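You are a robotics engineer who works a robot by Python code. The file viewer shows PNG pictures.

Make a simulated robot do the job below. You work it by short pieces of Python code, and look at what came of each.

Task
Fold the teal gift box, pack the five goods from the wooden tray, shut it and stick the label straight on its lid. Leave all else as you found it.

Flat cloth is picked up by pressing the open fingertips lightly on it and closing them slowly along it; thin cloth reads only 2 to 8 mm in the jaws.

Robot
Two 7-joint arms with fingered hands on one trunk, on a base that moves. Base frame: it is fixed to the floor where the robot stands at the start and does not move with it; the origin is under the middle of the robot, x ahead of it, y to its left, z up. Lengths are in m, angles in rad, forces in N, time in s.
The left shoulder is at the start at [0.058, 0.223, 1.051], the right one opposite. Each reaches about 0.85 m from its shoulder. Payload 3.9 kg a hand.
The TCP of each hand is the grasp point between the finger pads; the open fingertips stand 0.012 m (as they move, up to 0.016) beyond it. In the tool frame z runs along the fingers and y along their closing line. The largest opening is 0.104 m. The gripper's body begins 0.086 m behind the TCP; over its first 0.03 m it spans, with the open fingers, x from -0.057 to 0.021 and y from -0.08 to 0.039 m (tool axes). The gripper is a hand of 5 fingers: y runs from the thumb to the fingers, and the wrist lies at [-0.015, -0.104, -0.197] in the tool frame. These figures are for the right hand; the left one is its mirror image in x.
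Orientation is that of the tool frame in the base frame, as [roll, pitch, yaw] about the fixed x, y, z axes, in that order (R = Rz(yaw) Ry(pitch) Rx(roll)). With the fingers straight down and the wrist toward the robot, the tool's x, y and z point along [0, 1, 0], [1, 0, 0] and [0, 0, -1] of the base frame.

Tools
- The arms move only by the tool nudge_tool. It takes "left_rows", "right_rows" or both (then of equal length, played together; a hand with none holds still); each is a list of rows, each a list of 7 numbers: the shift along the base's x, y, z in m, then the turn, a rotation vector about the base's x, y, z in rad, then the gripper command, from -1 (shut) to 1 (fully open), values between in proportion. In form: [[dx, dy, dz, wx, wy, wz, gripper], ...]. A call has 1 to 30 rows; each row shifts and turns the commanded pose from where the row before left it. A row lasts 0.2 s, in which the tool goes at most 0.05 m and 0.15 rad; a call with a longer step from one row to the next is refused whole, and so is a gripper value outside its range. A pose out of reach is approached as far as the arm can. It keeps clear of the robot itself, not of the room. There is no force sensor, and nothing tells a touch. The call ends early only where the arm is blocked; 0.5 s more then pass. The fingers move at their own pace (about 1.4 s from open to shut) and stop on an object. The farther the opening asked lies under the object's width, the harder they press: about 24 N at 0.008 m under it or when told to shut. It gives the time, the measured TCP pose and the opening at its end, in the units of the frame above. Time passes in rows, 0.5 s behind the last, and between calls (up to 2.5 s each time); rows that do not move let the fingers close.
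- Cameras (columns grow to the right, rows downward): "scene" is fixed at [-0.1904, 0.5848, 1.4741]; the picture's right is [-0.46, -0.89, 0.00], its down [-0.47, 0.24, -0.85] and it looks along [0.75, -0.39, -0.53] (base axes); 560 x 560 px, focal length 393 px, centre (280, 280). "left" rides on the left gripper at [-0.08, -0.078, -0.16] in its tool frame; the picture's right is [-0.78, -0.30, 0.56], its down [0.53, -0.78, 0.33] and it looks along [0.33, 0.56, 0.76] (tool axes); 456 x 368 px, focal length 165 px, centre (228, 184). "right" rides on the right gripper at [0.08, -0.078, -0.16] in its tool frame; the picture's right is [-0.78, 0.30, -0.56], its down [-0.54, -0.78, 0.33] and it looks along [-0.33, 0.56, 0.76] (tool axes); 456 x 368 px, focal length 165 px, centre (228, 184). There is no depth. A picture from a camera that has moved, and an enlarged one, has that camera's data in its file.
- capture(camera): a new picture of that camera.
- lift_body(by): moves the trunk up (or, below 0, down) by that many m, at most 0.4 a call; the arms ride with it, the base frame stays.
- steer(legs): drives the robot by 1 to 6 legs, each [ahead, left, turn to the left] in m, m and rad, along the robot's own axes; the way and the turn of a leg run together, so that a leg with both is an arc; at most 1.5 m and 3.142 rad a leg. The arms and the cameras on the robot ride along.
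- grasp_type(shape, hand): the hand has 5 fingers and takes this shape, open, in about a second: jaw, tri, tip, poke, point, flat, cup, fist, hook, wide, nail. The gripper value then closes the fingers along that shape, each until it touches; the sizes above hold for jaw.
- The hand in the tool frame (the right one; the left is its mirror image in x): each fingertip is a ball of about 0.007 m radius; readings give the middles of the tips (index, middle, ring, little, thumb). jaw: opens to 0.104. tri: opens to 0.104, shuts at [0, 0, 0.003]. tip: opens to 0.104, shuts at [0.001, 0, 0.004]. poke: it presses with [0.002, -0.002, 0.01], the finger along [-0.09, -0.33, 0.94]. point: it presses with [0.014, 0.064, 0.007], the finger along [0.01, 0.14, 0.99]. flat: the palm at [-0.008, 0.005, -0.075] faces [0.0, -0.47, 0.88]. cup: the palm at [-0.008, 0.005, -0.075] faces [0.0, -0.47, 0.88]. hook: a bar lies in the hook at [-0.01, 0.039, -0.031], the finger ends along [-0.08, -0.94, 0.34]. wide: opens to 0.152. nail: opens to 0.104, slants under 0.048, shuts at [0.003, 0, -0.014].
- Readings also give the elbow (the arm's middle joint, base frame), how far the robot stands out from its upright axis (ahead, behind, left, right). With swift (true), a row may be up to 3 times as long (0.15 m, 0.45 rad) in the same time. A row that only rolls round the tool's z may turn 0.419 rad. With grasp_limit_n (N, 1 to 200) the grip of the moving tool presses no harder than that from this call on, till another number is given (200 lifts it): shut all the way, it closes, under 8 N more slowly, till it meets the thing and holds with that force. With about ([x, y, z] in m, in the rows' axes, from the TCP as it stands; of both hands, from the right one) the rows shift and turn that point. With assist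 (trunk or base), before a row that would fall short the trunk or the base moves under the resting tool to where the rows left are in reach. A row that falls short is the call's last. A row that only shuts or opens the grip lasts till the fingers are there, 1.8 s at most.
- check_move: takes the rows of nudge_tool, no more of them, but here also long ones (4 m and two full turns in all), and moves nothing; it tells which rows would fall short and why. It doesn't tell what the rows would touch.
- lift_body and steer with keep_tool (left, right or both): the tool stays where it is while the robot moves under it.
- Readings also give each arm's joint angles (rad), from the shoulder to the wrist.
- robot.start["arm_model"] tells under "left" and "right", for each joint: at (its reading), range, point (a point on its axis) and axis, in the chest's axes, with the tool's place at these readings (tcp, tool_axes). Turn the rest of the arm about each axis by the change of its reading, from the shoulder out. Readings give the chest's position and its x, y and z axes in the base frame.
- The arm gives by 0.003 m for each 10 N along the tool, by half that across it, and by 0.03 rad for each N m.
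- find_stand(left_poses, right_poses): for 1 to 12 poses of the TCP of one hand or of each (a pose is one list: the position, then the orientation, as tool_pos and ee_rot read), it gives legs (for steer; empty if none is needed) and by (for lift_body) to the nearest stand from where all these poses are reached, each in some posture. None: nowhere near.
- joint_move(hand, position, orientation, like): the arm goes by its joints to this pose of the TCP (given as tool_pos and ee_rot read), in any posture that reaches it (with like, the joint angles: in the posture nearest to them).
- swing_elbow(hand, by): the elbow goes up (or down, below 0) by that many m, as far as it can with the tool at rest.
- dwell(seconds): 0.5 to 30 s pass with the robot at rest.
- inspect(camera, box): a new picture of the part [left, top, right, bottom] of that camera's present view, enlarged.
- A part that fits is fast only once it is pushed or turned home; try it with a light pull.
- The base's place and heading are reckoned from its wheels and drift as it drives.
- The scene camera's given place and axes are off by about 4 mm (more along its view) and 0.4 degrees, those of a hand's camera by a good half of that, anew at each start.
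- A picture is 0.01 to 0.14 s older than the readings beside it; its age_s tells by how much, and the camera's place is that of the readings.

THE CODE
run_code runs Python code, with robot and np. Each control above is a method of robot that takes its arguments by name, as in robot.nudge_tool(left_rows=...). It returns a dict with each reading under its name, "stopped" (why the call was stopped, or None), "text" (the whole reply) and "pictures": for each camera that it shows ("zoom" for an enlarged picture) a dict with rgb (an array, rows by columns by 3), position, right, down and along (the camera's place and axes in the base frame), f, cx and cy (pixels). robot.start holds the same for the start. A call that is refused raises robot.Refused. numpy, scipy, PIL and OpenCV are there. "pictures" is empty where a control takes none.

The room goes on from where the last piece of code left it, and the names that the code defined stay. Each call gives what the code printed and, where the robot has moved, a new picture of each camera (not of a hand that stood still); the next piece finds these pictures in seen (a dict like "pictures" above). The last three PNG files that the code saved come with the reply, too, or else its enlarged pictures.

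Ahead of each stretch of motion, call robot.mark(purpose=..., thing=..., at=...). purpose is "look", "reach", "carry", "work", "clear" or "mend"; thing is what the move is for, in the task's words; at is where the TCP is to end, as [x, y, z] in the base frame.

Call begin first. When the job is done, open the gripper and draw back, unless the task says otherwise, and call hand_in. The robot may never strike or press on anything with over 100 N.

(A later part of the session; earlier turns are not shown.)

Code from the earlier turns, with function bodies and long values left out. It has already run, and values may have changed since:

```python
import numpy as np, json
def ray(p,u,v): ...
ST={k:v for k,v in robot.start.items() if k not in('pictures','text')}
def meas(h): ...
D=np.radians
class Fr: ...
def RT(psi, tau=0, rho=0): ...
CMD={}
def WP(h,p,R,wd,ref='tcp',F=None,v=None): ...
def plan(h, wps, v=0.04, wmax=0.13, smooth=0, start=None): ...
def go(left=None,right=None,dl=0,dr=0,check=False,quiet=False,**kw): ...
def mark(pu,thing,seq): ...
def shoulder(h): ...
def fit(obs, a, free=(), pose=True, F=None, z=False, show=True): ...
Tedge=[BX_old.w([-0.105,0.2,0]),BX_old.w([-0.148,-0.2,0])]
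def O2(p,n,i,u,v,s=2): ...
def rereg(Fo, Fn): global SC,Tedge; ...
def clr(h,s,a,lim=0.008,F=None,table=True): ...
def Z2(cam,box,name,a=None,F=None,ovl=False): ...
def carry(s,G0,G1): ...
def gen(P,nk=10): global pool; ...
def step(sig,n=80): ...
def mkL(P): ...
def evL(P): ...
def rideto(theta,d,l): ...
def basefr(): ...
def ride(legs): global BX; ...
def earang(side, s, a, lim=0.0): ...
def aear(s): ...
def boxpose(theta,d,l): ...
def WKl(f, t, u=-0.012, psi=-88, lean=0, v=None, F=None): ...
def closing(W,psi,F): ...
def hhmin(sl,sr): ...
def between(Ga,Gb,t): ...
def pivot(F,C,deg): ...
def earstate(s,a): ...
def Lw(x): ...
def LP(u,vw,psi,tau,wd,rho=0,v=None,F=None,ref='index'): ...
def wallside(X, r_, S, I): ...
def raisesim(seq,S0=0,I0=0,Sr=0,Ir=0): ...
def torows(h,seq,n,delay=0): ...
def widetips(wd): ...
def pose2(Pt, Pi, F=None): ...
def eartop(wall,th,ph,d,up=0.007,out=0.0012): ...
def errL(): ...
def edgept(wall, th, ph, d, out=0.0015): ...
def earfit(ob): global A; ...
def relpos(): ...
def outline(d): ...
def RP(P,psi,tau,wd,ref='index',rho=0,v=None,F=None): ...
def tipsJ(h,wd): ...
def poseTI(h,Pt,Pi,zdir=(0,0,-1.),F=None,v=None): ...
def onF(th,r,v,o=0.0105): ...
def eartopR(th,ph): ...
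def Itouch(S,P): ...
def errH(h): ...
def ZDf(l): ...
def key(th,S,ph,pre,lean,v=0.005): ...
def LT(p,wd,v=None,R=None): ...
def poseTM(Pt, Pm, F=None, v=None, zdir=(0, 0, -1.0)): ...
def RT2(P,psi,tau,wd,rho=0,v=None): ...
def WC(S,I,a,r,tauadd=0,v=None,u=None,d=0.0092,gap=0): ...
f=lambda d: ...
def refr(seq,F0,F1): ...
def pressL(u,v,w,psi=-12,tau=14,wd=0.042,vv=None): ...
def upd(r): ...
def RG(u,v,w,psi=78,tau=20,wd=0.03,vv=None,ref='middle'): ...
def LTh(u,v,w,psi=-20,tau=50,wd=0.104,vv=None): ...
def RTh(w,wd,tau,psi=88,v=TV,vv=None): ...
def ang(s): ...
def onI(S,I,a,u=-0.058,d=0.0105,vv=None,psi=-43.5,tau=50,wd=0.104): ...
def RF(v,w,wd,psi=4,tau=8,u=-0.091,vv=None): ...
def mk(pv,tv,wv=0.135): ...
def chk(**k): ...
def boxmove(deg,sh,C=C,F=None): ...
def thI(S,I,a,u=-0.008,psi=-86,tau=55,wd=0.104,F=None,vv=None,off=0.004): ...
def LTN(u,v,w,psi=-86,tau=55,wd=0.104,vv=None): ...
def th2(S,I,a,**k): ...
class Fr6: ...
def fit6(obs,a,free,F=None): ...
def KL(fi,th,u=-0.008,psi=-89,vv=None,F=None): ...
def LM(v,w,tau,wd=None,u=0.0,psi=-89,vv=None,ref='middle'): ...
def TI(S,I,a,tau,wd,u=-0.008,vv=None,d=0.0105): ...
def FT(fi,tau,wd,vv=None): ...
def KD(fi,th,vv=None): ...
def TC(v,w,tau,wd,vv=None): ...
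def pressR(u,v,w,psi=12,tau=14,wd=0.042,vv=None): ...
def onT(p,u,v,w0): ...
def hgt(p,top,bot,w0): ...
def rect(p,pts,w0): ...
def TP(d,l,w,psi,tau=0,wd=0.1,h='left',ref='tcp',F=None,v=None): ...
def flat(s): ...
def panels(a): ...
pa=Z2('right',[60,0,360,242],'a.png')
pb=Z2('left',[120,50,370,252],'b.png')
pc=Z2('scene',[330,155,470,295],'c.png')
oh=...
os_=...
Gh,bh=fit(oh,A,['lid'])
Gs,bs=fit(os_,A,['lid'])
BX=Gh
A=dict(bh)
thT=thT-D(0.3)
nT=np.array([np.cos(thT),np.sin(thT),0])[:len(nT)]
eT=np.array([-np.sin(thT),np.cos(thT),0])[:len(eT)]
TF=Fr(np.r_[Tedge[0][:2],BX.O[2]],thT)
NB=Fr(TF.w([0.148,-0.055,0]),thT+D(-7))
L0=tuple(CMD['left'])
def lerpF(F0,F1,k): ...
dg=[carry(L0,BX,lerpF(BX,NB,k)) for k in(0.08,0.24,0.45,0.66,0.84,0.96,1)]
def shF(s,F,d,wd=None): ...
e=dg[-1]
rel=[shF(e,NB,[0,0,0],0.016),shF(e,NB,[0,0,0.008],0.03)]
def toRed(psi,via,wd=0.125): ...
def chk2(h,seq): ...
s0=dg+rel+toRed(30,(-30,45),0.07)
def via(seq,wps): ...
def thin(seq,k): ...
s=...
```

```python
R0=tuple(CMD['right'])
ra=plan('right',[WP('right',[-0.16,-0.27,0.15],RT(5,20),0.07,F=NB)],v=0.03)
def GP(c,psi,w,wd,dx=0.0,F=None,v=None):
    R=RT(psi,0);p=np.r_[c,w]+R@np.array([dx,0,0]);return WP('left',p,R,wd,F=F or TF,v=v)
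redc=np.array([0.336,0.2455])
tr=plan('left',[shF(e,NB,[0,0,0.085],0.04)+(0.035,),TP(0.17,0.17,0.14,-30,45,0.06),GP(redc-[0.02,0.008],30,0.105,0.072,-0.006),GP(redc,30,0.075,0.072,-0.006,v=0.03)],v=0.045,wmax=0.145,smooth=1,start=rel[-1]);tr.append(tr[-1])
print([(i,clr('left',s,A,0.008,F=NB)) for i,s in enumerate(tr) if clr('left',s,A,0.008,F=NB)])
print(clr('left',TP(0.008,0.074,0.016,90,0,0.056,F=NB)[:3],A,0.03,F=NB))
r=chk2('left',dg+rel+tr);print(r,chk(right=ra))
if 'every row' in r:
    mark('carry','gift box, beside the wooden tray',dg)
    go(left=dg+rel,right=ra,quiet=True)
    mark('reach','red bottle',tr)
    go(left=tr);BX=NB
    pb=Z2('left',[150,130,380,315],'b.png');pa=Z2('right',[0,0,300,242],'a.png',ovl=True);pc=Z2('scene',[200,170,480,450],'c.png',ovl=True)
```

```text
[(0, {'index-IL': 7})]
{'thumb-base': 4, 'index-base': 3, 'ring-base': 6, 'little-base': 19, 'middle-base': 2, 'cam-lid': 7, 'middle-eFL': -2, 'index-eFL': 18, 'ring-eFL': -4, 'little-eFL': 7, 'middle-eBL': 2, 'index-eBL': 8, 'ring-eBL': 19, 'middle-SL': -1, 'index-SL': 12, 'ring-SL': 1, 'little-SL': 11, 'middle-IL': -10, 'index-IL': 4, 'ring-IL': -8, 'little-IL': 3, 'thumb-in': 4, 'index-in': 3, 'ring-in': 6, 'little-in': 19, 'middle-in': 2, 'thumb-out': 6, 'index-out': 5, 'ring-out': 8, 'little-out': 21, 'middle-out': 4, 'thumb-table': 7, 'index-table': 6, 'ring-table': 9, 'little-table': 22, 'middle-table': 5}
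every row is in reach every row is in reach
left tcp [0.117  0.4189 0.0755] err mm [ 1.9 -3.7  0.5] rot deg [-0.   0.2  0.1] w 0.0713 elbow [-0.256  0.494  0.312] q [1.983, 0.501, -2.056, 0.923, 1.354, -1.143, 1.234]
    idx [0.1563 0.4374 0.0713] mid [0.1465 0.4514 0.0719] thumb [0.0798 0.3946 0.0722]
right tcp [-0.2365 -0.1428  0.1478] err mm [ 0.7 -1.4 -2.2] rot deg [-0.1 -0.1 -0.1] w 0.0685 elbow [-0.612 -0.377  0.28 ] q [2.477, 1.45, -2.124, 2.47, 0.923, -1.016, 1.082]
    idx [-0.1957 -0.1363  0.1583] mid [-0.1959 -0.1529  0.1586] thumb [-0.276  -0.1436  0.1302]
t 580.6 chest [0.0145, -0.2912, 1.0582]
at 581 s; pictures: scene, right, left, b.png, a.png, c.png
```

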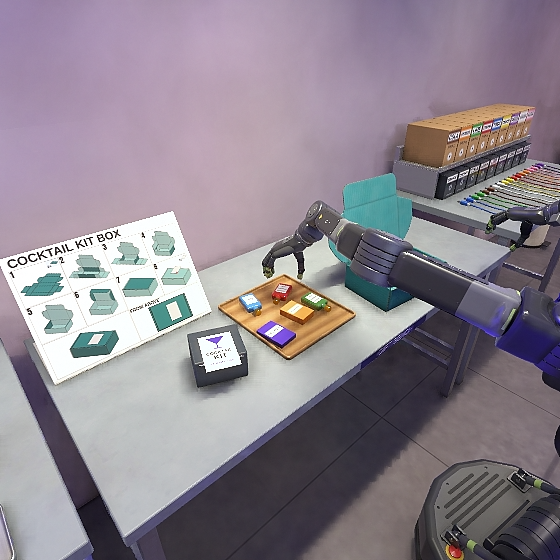

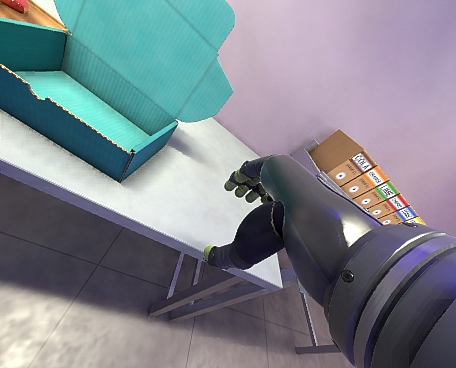

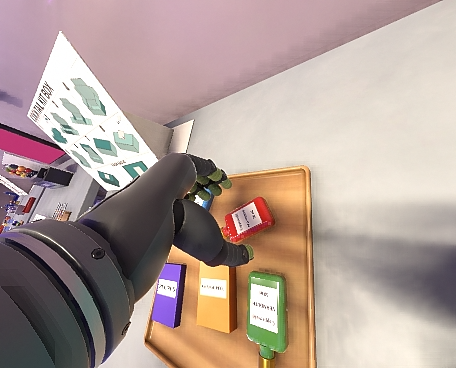

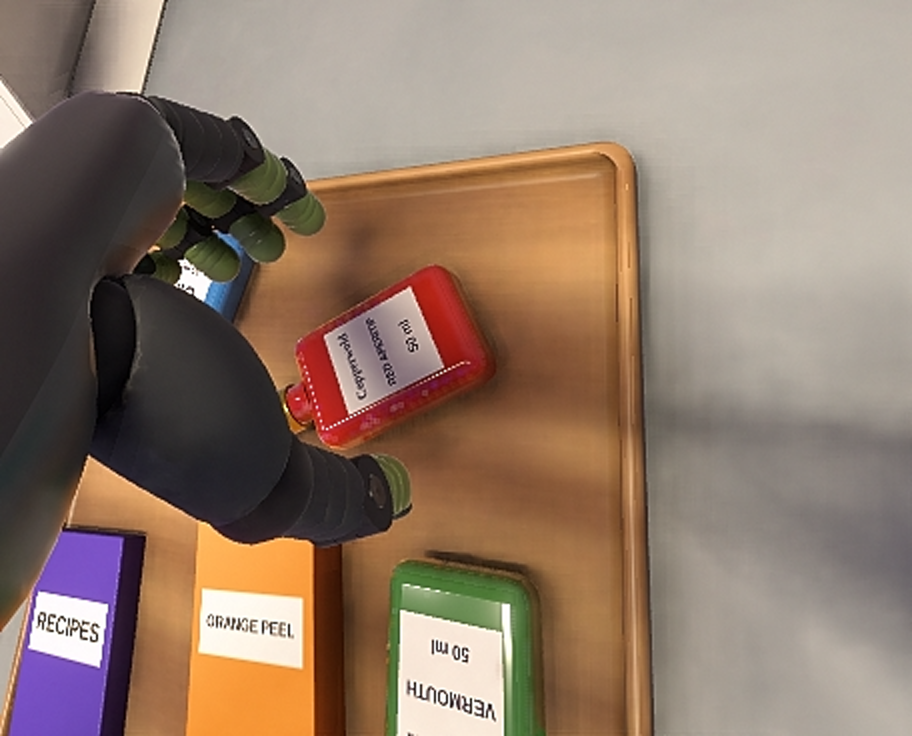

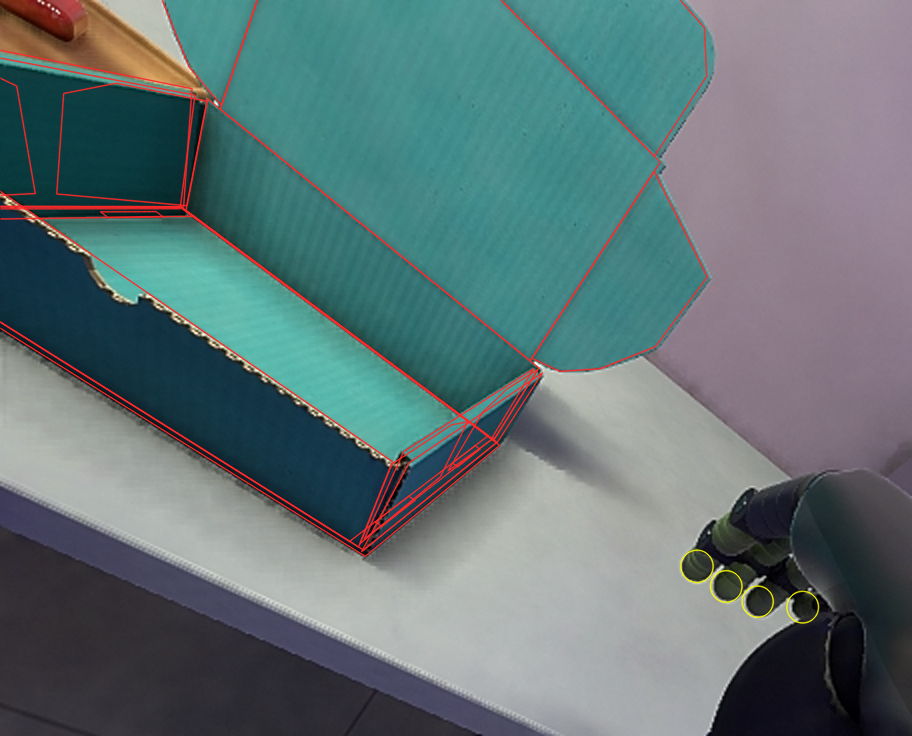

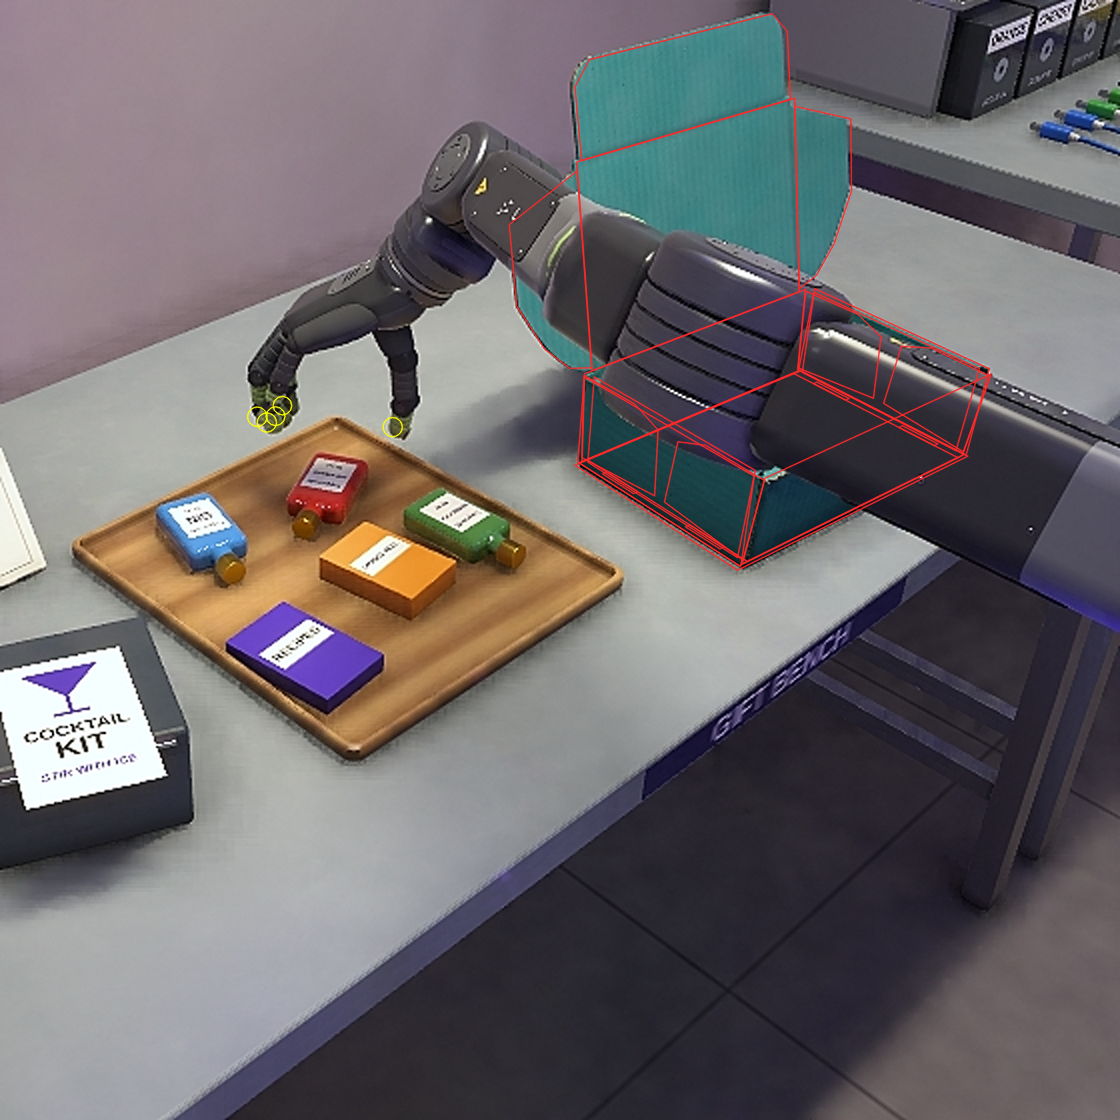

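```python
from PIL import Image
ps=robot.capture(camera='scene')['pictures']['scene']
pl=robot.capture(camera='left')['pictures']['left']
Image.fromarray(ps['rgb']).resize((1120,1120),Image.LANCZOS).save('s.png')
Image.fromarray(pl['rgb']).resize((912,736),Image.LANCZOS).save('l.png')
print(ps['position'],pl['position'])
```

```text
[-0.1904  0.5848  1.4741] [ 0.6912 -0.0059  1.0372]
at 581 s; pictures: s.png, l.png
```

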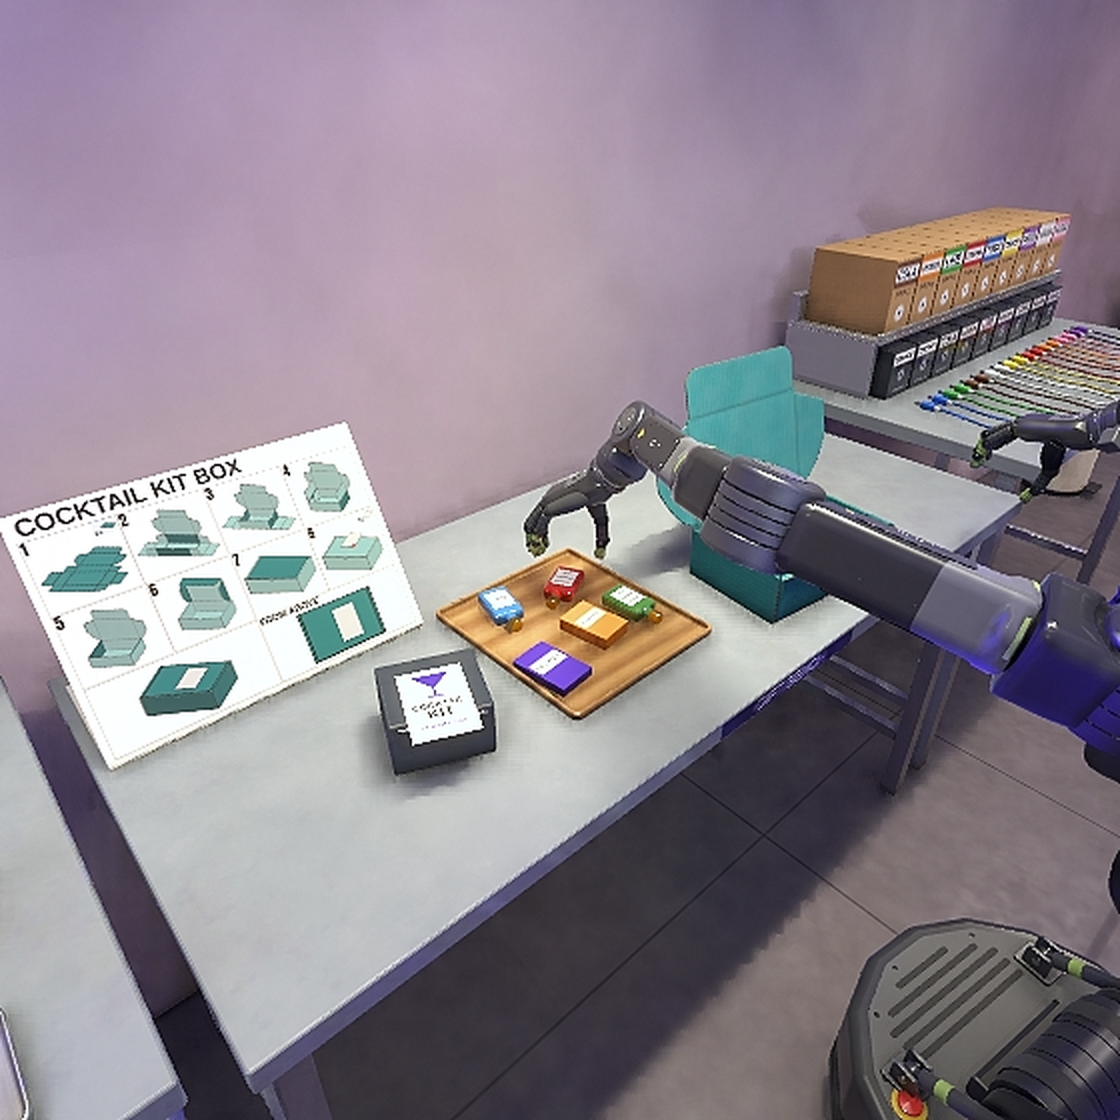

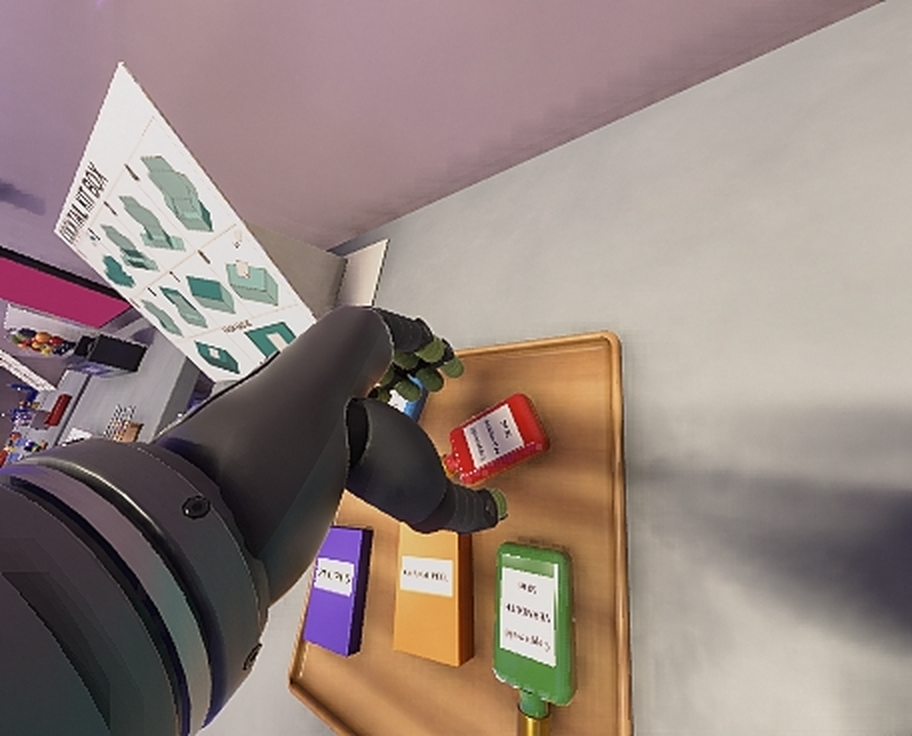

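```python
pL=Z2('left',[140,165,330,368],'l.png')
pS=Z2('scene',[210,262,366,366],'s.png')
print(pL['rgb'].shape,pS['rgb'].shape)
print(TF.b(pL['position']),TF.b(pS['position']))
```

```text
(368, 456, 3) (560, 560, 3)
[0.31200269 0.12661951 0.23570021] [-0.39445906  0.90675547  0.66821829]
at 581 s; pictures: l.png, s.png
```

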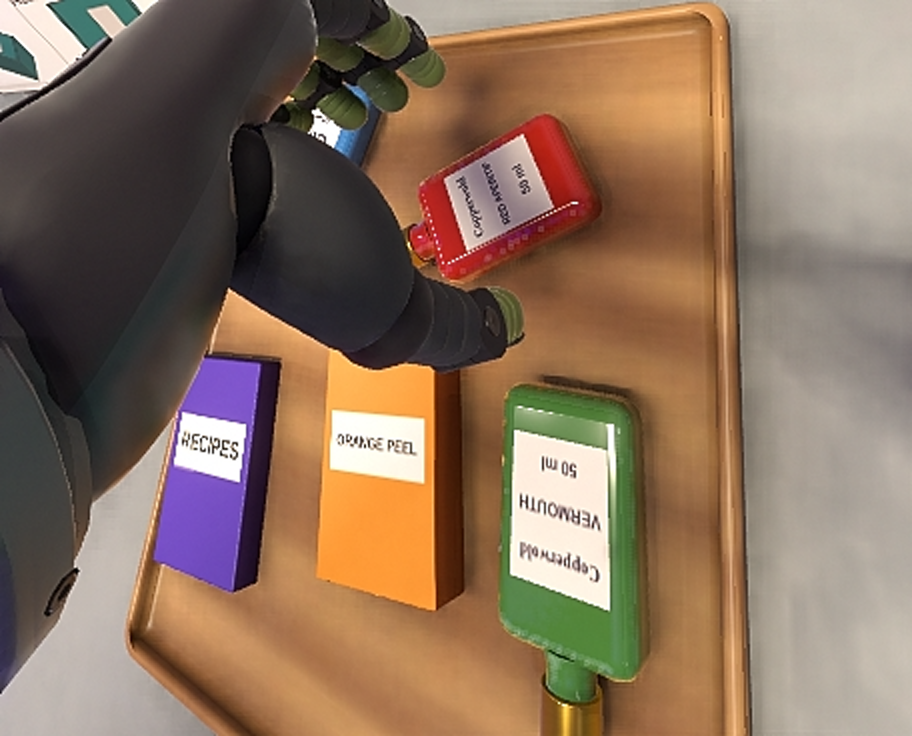

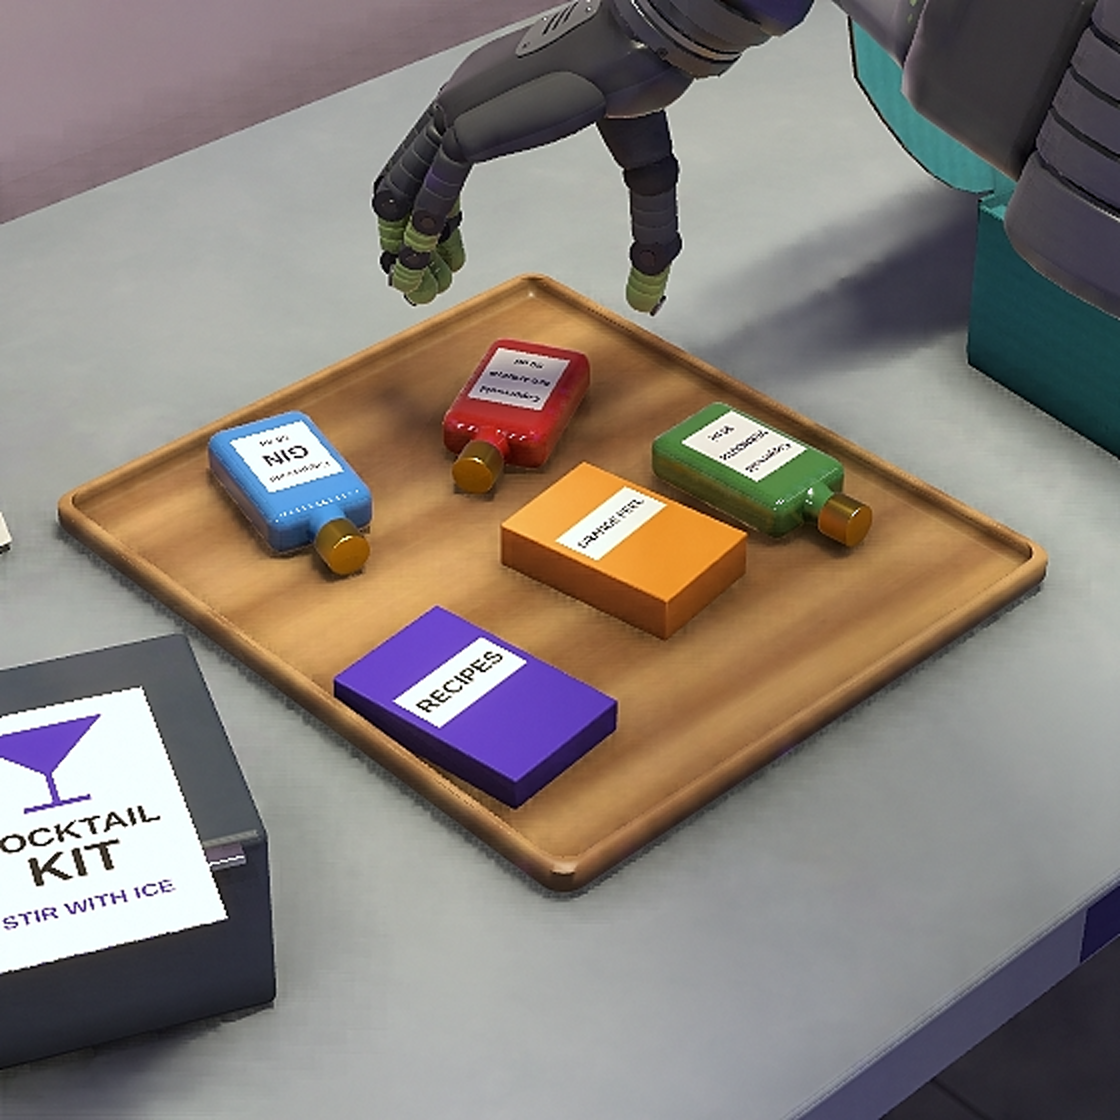

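```python
def tri2(p1,a,p2,b):
    o1,d1=ray(p1,a[0]/2,a[1]/2);o2,d2=ray(p2,b[0]/2,b[1]/2)
    t=np.linalg.lstsq(np.stack([d1,-d2],1),o2-o1,rcond=None)[0];x1=o1+t[0]*d1;x2=o2+t[1]*d2
    return TF.b(x1),TF.b(x2)-TF.b(x1)
C={'red':[((441,180),(466,398)),((467,252),(541,412)),((553,208),(572,361)),((523,137),(500,349))],
'green':[((514,430),(682,440)),((607,449),(736,411)),((610,611),(805,450)),((510,573),(750,482))],
'orange':[((317,576),(667,603)),((436,611),(747,534)),((331,409),(555,541)),((423,418),(628,487))],
'purple':[((264,362),(437,605)),((233,591),(616,702)),((155,557),(517,785))]}
for k,L in C.items():
    for a,b in L:
        x,e=tri2(pL,a,pS,b);print(k,np.round(x,4),np.round(e*1e3,1))
print(rect(pL,[(523,137),(441,180),(467,252),(553,208)],0.026))
print(rect(pS,[(500,349),(466,398),(541,412),(572,361)],0.026))
print(rect(pL,[(514,430),(510,573),(610,611),(607,449)],0.026))
print(rect(pS,[(682,440),(750,482),(805,450),(736,411)],0.026))
print(TF.b(meas('left')[0]))
```

```text
red [0.3466 0.2699 0.0254] [-2.6 -1.5 -1.4]
red [0.3189 0.2538 0.0248] [-2.9 -1.9 -1.3]
red [0.3379 0.2188 0.0256] [-3.  -2.  -1.2]
red [0.365  0.2337 0.025 ] [-2.  -1.2 -1.1]
green [0.2634 0.2273 0.0257] [-2.6 -2.1 -0.4]
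green [0.2655 0.1959 0.0246] [-3.7 -3.2 -0.2]
green [0.225  0.1936 0.024 ] [-1.4 -1.3  0.1]
green [0.2234 0.2255 0.0243] [-0.6 -0.5 -0. ]
orange [0.195  0.3056 0.0227] [-3.8 -3.1 -0.5]
orange [0.2036 0.2519 0.0228] [-2.7 -2.4 -0. ]
orange [0.2509 0.3107 0.0244] [-3.9 -2.8 -1.3]
orange [0.258  0.2653 0.0242] [-4.2 -3.2 -1. ]
purple [0.2583 0.3637 0.0169] [-3.6 -2.3 -1.6]
purple [0.1715 0.3547 0.0171] [-4.1 -3.2 -0.8]
purple [0.1649 0.4112 0.0167] [-5.8 -4.3 -1.6]
(array([0.342 , 0.2436]), np.float64(0.04), np.float64(0.0314), np.float64(-62.3))
(array([0.3371, 0.2446]), np.float64(0.0406), np.float64(0.0322), np.float64(-61.7))
(array([0.2448, 0.2101]), np.float64(0.0397), np.float64(0.0318), np.float64(3.6))
(array([0.2408, 0.2104]), np.float64(0.0386), np.float64(0.0319), np.float64(-0.5))
[0.34071995 0.23654626 0.07550021]
at 581 s; pictures: none, as the robot has not moved
```

```python
def cl(s): return {k:v for k,v in clr('left',s,A,0.006,table=False).items() if not(k.endswith('-in') or k.endswith('-out'))}
for v in [-0.08,-0.07,-0.06,-0.03,0.02,0.05,0.06]:
    print('90',v,cl(WP('left',[0.0,v,0.016],RT(90,0),0.056)))
for v in [-0.09,-0.08,0.05,0.055,0.06,0.065]:
    print('0',v,cl(WP('left',[0.0,v,0.016],RT(0,0),0.10)))
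print(ST.keys())
```

```text
90 -0.08 {'middle-base': 2, 'thumb-base': 4, 'index-base': 3, 'thumb-eFR': 0, 'thumb-eBR': 0, 'thumb-SR': 1, 'thumb-IR': -7}
90 -0.07 {'middle-base': 2, 'thumb-base': 4, 'index-base': 3, 'thumb-IR': 3}
90 -0.06 {'middle-base': 2, 'thumb-base': 4, 'index-base': 3}
90 -0.03 {'middle-base': 2, 'thumb-base': 4, 'index-base': 3}
90 0.02 {'middle-base': 2, 'thumb-base': 4, 'index-base': 3}
90 0.05 {'middle-base': 2, 'thumb-base': 4, 'index-base': 3}
90 0.06 {'middle-base': 2, 'thumb-base': 4, 'index-base': 3, 'middle-IL': 4}
0 -0.09 {'middle-base': 2, 'thumb-base': 4, 'index-base': 3}
0 -0.08 {'middle-base': 2, 'thumb-base': 4, 'index-base': 3}
0 0.05 {'middle-base': 2, 'thumb-base': 4, 'index-base': 3}
0 0.055 {'middle-base': 2, 'thumb-base': 4, 'index-base': 3}
0 0.06 {'middle-base': 2, 'thumb-base': 4, 'index-base': 3}
0 0.065 {'middle-base': 2, 'thumb-base': 4, 'index-base': 3, 'little-IL': 3}
dict_keys(['stopped', 'time_s', 'left_tool_pos', 'left_ee_rot', 'left_width', 'left_shape', 'left_fingertips', 'left_joint angles', 'left_elbow', 'right_tool_pos', 'right_ee_rot', 'right_width', 'right_shape', 'right_fingertips', 'right_joint angles', 'right_elbow', 'trunk travel left (down, up)', 'robot x, y, heading', 'stands out', 'chest position', 'chest axes', 'arm_model', "left joints allow a turn about the tool's z of", "right joints allow a turn about the tool's z of", 'taken'])
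at 581 s; pictures: none, as the robot has not moved
```

```python
def cl(s,lim=0.012): return {k:v for k,v in clr('left',s,A,lim,table=False).items() if not(k.endswith('-in') or k.endswith('-out') or k.endswith('-base'))}
for tau in [0,8,15]:
  for v in [0.064,0.07,0.075]:
    print(tau,v,cl(WP('left',[0.0,v,0.017],RT(90,tau),0.052)))
print(ST['left_fingertips'],ST['left_width'])
p,R=meas('left')
print(np.round((np.array(ST['left_fingertips'])-p)@R,4) if not isinstance(ST['left_fingertips'],(str,dict)) else '')
```

```text
0 0.064 {'middle-eFL': 5, 'ring-eFL': 7, 'middle-SL': 10, 'ring-SL': 12, 'middle-IL': 1, 'ring-IL': 3}
0 0.07 {'middle-eFL': -1, 'ring-eFL': 1, 'little-eFL': 12, 'middle-eBL': 11, 'middle-SL': 4, 'ring-SL': 6, 'middle-IL': -5, 'index-IL': 8, 'ring-IL': -3, 'little-IL': 8}
0 0.075 {'middle-eFL': -6, 'ring-eFL': -4, 'little-eFL': 7, 'middle-eBL': 10, 'index-eBL': 7, 'middle-SL': -1, 'index-SL': 12, 'ring-SL': 1, 'little-SL': 11, 'middle-IL': -10, 'index-IL': 3, 'ring-IL': -8, 'little-IL': 3}
8 0.064 {'cam-lid': 12, 'middle-eFL': 12, 'middle-IL': 8, 'ring-IL': 10}
8 0.07 {'cam-lid': 12, 'middle-eFL': 6, 'ring-eFL': 8, 'middle-SL': 10, 'middle-IL': 2, 'ring-IL': 4}
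8 0.075 {'cam-lid': 12, 'middle-eFL': 1, 'ring-eFL': 3, 'little-eFL': 12, 'index-eBL': 11, 'middle-SL': 5, 'ring-SL': 8, 'middle-IL': -3, 'index-IL': 7, 'ring-IL': -1, 'little-IL': 8}
15 0.064 {'cam-lid': 9}
15 0.07 {'cam-lid': 9, 'middle-eFL': 11, 'middle-IL': 7, 'ring-IL': 8}
15 0.075 {'cam-lid': 9, 'middle-eFL': 6, 'ring-eFL': 7, 'index-eBL': 12, 'middle-SL': 10, 'ring-SL': 11, 'middle-IL': 2, 'index-IL': 8, 'ring-IL': 3, 'little-IL': 11}
[[-0.0061, 0.0431, 0.0041], [0.011, 0.0425, 0.0035], [0.0282, 0.0431, -0.0008], [0.0419, 0.0452, -0.0131], [0.0001, -0.0444, 0.0034]] 0.0713
[[ 0.452  -0.5294  0.8747]
 [ 0.4394 -0.5179  0.8753]
 [ 0.4274 -0.5054  0.8795]
 [ 0.4191 -0.4943  0.8918]
 [ 0.3865 -0.5877  0.8755]]
at 581 s; pictures: none, as the robot has not moved
```

```python
def GP2(c,psi,w,wd,dx=0.0,tau=0,F=None,v=None,e=None):
    R=RT(psi,tau);p=np.r_[c,w]+RT(psi,0)@np.array([dx,0,0]);s=WP('left',p,R,wd,F=F or TF,v=v)
    return (s[0]-(e if e is not None else 0),s[1],s[2],s[3])
eL=meas('left')[0]-CMD['left'][0];print(np.round(eL*1e3,1))
redc=np.array([0.3400,0.2465])
g1=GP2(redc,28,0.045,0.068,-0.003,3,e=eL,v=0.025);g2=GP2(redc,28,0.0197,0.066,-0.003,3,e=eL,v=0.015)
seq=plan('left',[g1,g2]);seq+= [seq[-1]]
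print(chk(left=seq))
mark('reach','red bottle',seq)
go(left=seq)
print(np.round(TF.b(meas('left')[0]),4))
pL=Z2('left',[170,150,320,280],'l.png');pS=Z2('scene',[240,255,330,345],'s.png')
```

```text
[ 2.7 -3.2  0.5]
every row is in reach
left tcp [0.1537 0.32   0.0188] err mm [ 0.3 -3.7 -0.4] rot deg [ 0.1  0.1 -0. ] w 0.0657 elbow [-0.221  0.374  0.291] q [1.904, 0.538, -2.108, 1.007, 1.23, -1.016, 1.354]
    idx [0.19  0.338 0.017] mid [0.1802 0.3522 0.0171] thumb [0.121  0.2977 0.0139]
right tcp [-0.1585 -0.2712  0.1474] err mm [ 1.5 -1.2 -2.6] rot deg [-0.  -0.1 -0.1] w 0.0685 elbow [-0.521 -0.528  0.282] q [2.466, 1.449, -2.133, 2.468, 0.909, -1.009, 1.089]
    idx [-0.1183 -0.262   0.1579] mid [-0.1173 -0.2785  0.1582] thumb [-0.1978 -0.2746  0.1299]
t 581.6 chest [0.0139, -0.2916, 1.06]
[0.3396 0.2439 0.0188]
at 582 s; pictures: scene, left, l.png, s.png
```

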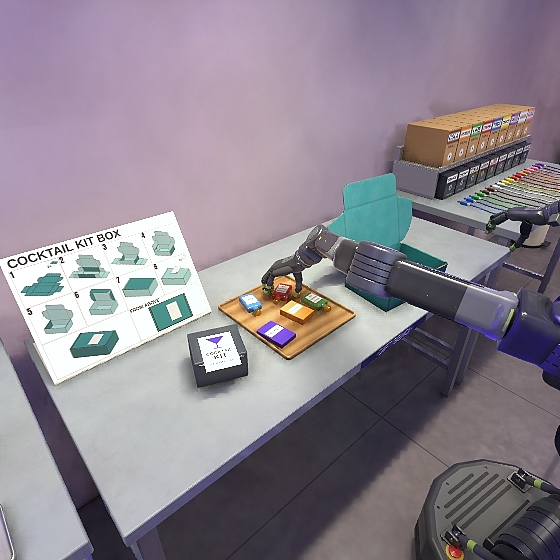

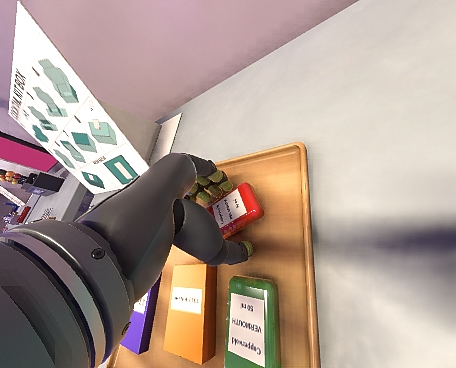

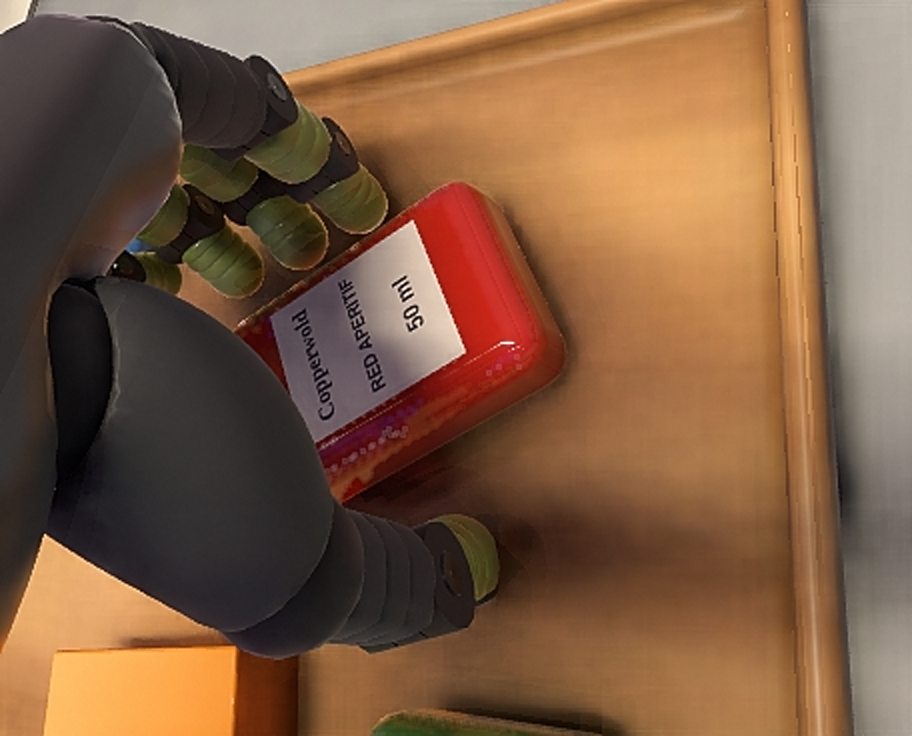

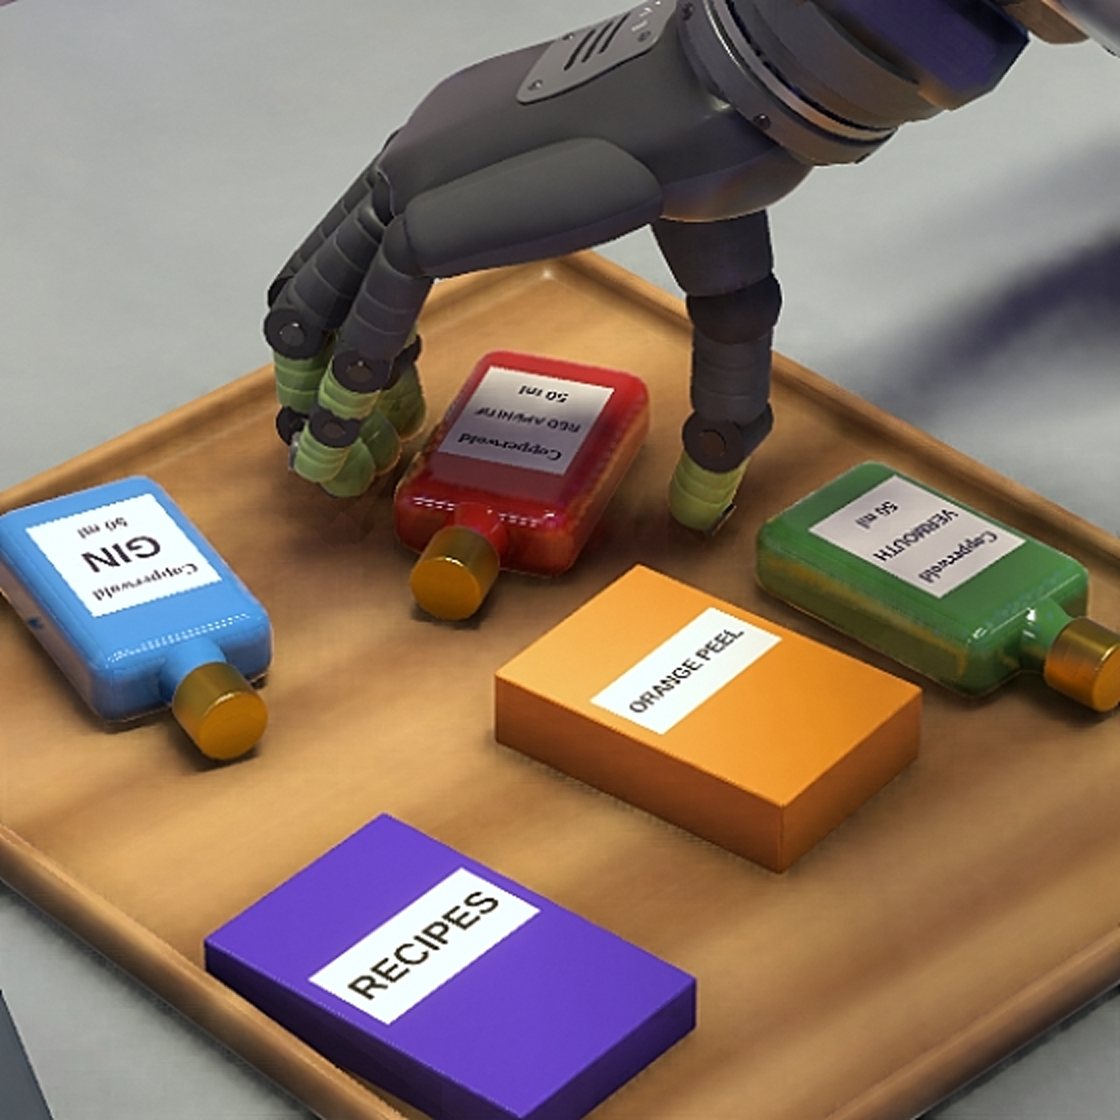

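```python
def grip(h,wd,n=1,**kw):
    s=(CMD[h][0],CMD[h][1],wd);return go(**{h:[s]*n},quiet=True,**kw)
def pathclr(h,seq,lim=0.01,a=None,skip=('-in','-out','-base')):
    o={}
    for s in seq:
        for k,v in clr(h,s,a or A,lim,table=False).items():
            if not k.endswith(skip): o[k]=min(o.get(k,99),v)
    return o
grip('left',0.034,grasp_limit_n=15)
print(ST['left_width'],ST['left_fingertips'],ST['time_s'])
w_=0.034
c1=GP2(redc,28,0.06,w_,-0.003,3,e=eL,v=0.025)
c2=WP('left',[0.05,0.24,0.125],RT(55,6),w_,v=0.045)
c3=WP('left',[-0.003,0.12,0.13],RT(82,10),w_,v=0.045)
c4=WP('left',[-0.003,0.069,0.095],RT(90,11),w_,v=0.04)
seq=plan('left',[c1,c2,c3,c4],smooth=1)
print(len(seq),pathclr('left',[(p,R,0.043) for p,R,w in seq],0.015),chk(left=seq))
```

```text
0.0404 [[-0.006, 0.0278, 0.0045], [0.0111, 0.0285, 0.0044], [0.0269, 0.0279, -0.0006], [0.042, 0.0245, -0.0123], [-0.0016, -0.0282, 0.0028]] 583.0
11 {'cam-fL': 1} every row is in reach
at 583 s; pictures: scene, left
```

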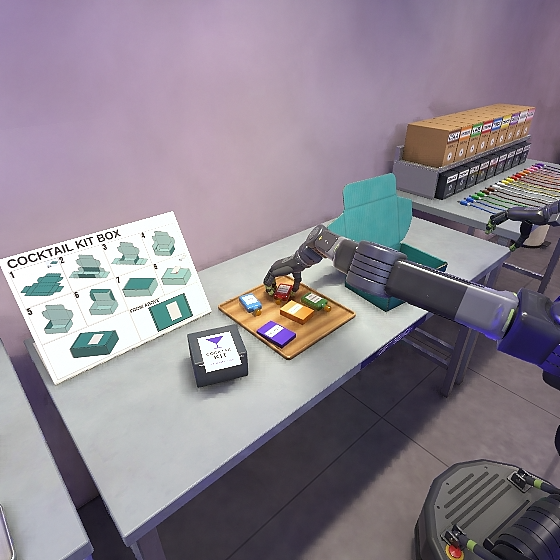

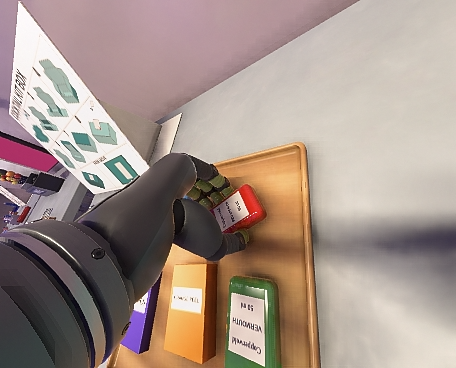

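```python
c1=GP2(redc+[-0.01,0.003],28,0.055,w_,-0.003,3,e=eL,v=0.025)
c2=WP('left',[0.02,0.27,0.115],RT(50,6),w_,v=0.045)
c3=WP('left',[-0.008,0.13,0.13],RT(80,10),w_,v=0.045)
c4=WP('left',[-0.004,0.068,0.095],RT(90,11),w_,v=0.035)
seq=plan('left',[c1,c2,c3,c4],smooth=1);seq+=[seq[-1]]
pc=pathclr('left',[(p,R,0.043) for p,R,w in seq],0.02);ck=chk(left=seq)
print(len(seq),pc,ck)
for s in seq: print(np.round(BX.b(s[0]),3),end=' ')
if 'every row' in ck and min(list(pc.values())+[99])>=12:
    mark('carry','red bottle',[WP('left',[-0.004,0.069,0.02],RT(90,11),w_)])
    go(left=seq)
    pL=Z2('left',[100,80,400,322],'l.png',ovl=True);pR=Z2('right',[0,0,456,368],'r.png',ovl=True)
```

```text
12 {'cam-fL': 1} every row is in reach
[0.143 0.323 0.042] [0.121 0.315 0.063] [0.087 0.3   0.082] [0.052 0.283 0.099] [0.025 0.26  0.113] [0.012 0.23  0.119] [0.005 0.196 0.123] [-0.001  0.162  0.126] [-0.006  0.129  0.124] [-0.006  0.098  0.112] [-0.004  0.068  0.095] [-0.004  0.068  0.095]
at 583 s; pictures: scene
```

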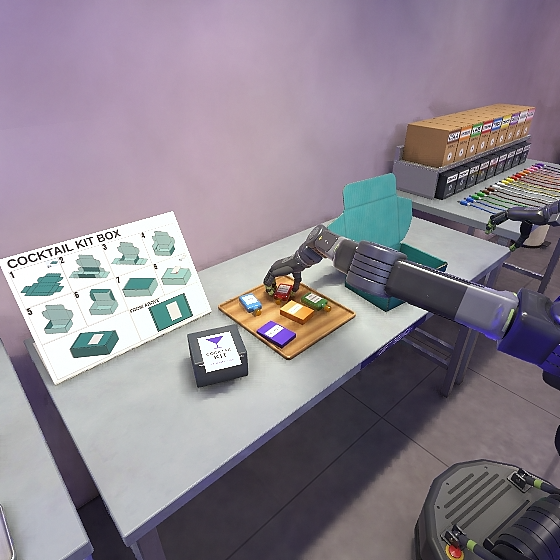

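```python
c1=WP('left',[0.140,0.338,0.052],RT(35,3),w_,v=0.025)
c2=WP('left',[0.03,0.315,0.105],RT(45,6),w_,v=0.045)
c25=WP('left',[-0.01,0.23,0.125],RT(62,8),w_,v=0.045)
c3=WP('left',[-0.008,0.12,0.128],RT(82,10),w_,v=0.045)
seq=plan('left',[c1,c2,c25,c3,c4],smooth=1);seq+=[seq[-1]]
pc=pathclr('left',[(p,R,0.043) for p,R,w in seq],0.03);ck=chk(left=seq)
print(len(seq),pc,ck)
print([clr('left',(s[0],s[1],0.043),A,0.04,table=False).get('cam-fL') for s in [CMD['left']]+seq])
if 'every row' in ck and min(list(pc.values())+[99])>=12:
    mark('carry','red bottle',[WP('left',[-0.004,0.069,0.02],RT(90,11),w_)])
    go(left=seq)
    pL=Z2('left',[100,80,400,322],'l.png',ovl=True);pR=Z2('right',[0,0,456,368],'r.png',ovl=True)
```

```text
13 {'cam-fL': 9, 'middle-SL': 25, 'index-SL': 26, 'ring-SL': 29, 'middle-IL': 23, 'index-IL': 23, 'ring-IL': 25, 'ring-eFL': 29} every row is in reach
[5, 9, 19, None, None, None, None, None, None, None, None, None, None, None]
at 583 s; pictures: scene
```

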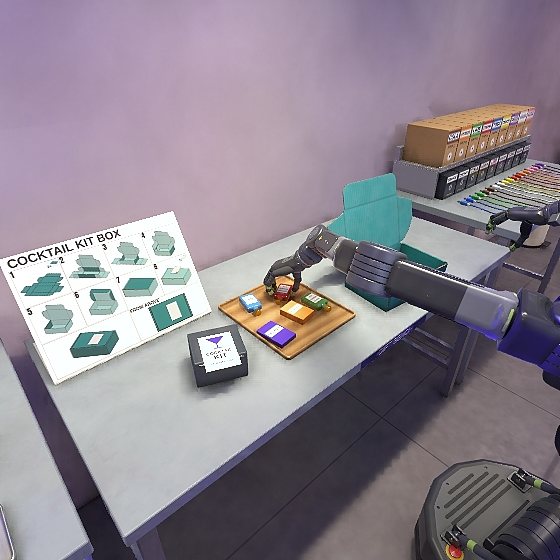

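```python
mark('carry','red bottle',[WP('left',[-0.004,0.069,0.02],RT(90,11),w_)])
go(left=seq)
pL=Z2('left',[100,80,400,322],'l.png',ovl=True);pR=Z2('right',[0,0,456,368],'r.png',ovl=True)
```

```text
left tcp [-0.0054  0.0615  0.098 ] err mm [-1.4 -6.5  3. ] rot deg [-0.1  0.1 -0.4] w 0.04 elbow [-0.214  0.154  0.33 ] q [2.011, -0.157, -2.114, 0.853, 1.66, -2.009, 2.433]
    idx [0.0007 0.0896 0.0988] mid [-0.0157  0.09    0.0995] thumb [-0.004   0.0344  0.0899]
right tcp [-0.1589 -0.2718  0.1475] err mm [ 1.1 -1.8 -2.5] rot deg [-0.  -0.1 -0.1] w 0.0685 elbow [-0.519 -0.531  0.284] q [2.466, 1.443, -2.133, 2.468, 0.908, -1.011, 1.094]
    idx [-0.1187 -0.2625  0.158 ] mid [-0.1177 -0.2791  0.1583] thumb [-0.1982 -0.2751  0.13  ]
t 586.3 chest [0.0138, -0.2928, 1.061]
at 586 s; pictures: scene, left, l.png, r.png
```

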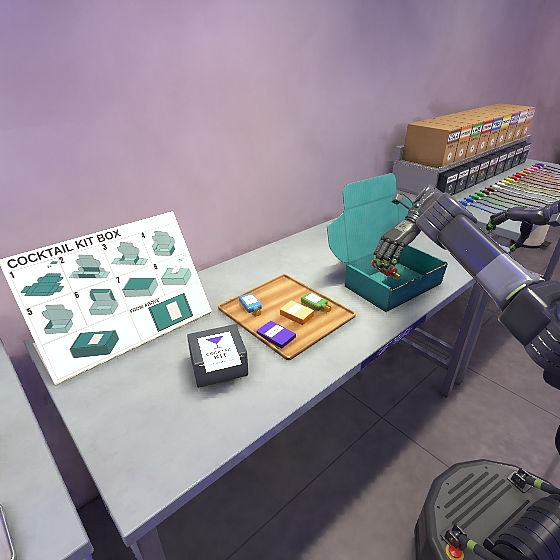

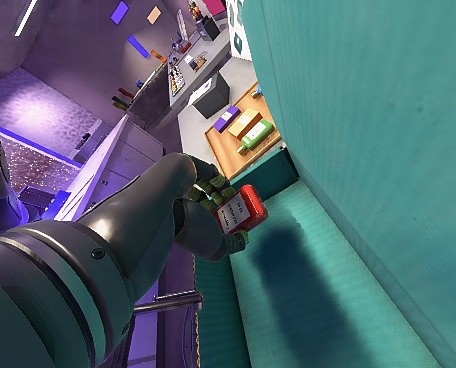

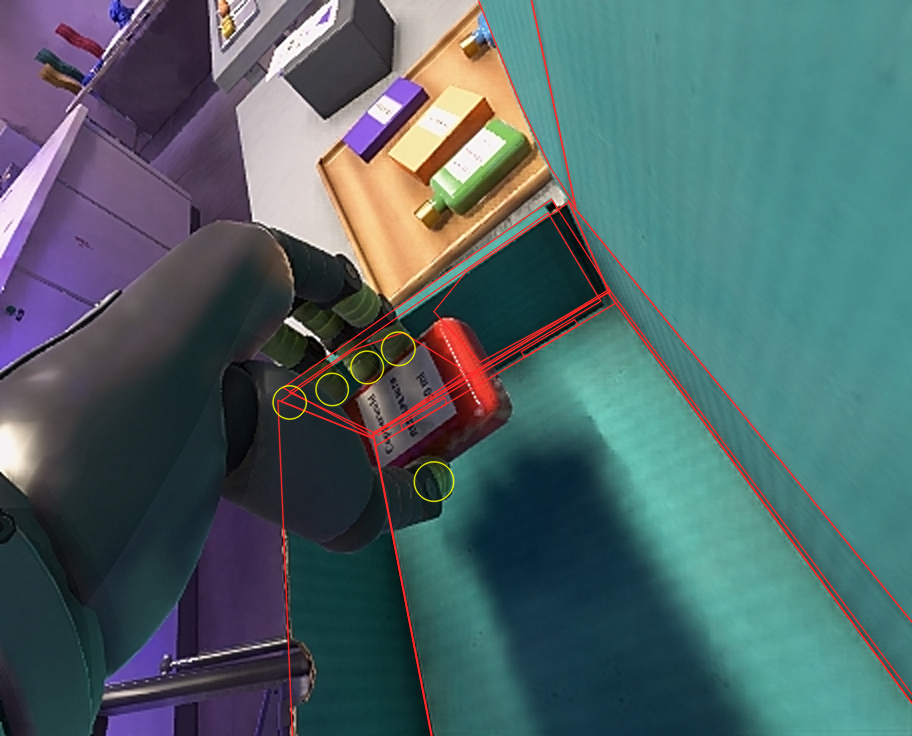

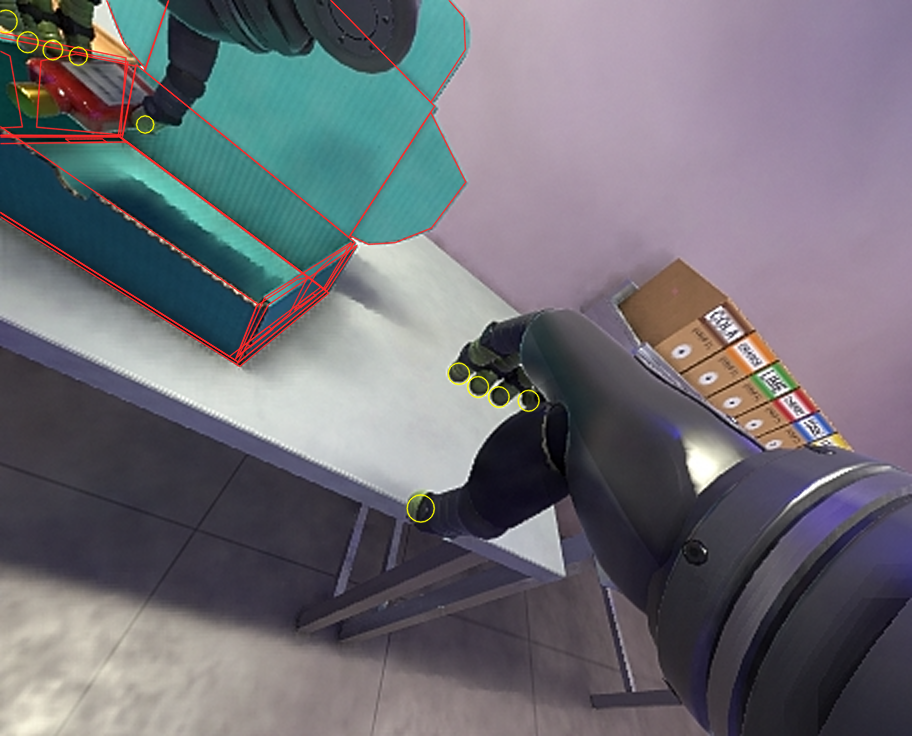

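```python
e=meas('left')[0]-CMD['left'][0]
def sub(s,e): return (s[0]-e,)+tuple(s[1:])
d1=sub(WP('left',[-0.004,0.069,0.04],RT(90,11),w_,v=0.025),e);d2=sub(WP('left',[-0.004,0.070,0.0185],RT(90,11),w_,v=0.012),e)
seq=plan('left',[d1,d2]);seq+=[seq[-1]]
ck=chk(left=seq);print(ck)
if 'every row' in ck:
    go(left=seq)
    pL=Z2('left',[150,120,350,282],'l.png',ovl=True);pS=Z2('scene',[320,170,460,310],'s.png')
```

```text
every row is in reach
left tcp [-0.0045  0.0706  0.0246] err mm [-1.9 -5.9  9.1] rot deg [0.1 0.2 0.4] w 0.0407 elbow [-0.201  0.166  0.269] q [1.805, -0.112, -1.972, 0.85, 1.424, -2.012, 2.496]
    idx [0.0015 0.1004 0.0266] mid [-0.0152  0.0989  0.0263] thumb [-0.0035  0.0451  0.0164]
right tcp [-0.16   -0.2727  0.1479] err mm [-0.  -2.7 -2.1] rot deg [-0.  -0.1 -0.1] w 0.0685 elbow [-0.519 -0.531  0.284] q [2.464, 1.442, -2.133, 2.466, 0.906, -1.011, 1.096]
    idx [-0.1198 -0.2634  0.1584] mid [-0.1188 -0.28    0.1587] thumb [-0.1994 -0.2761  0.1303]
t 587.7 chest [0.0134, -0.2922, 1.0611]
at 588 s; pictures: scene, left, l.png, s.png
```

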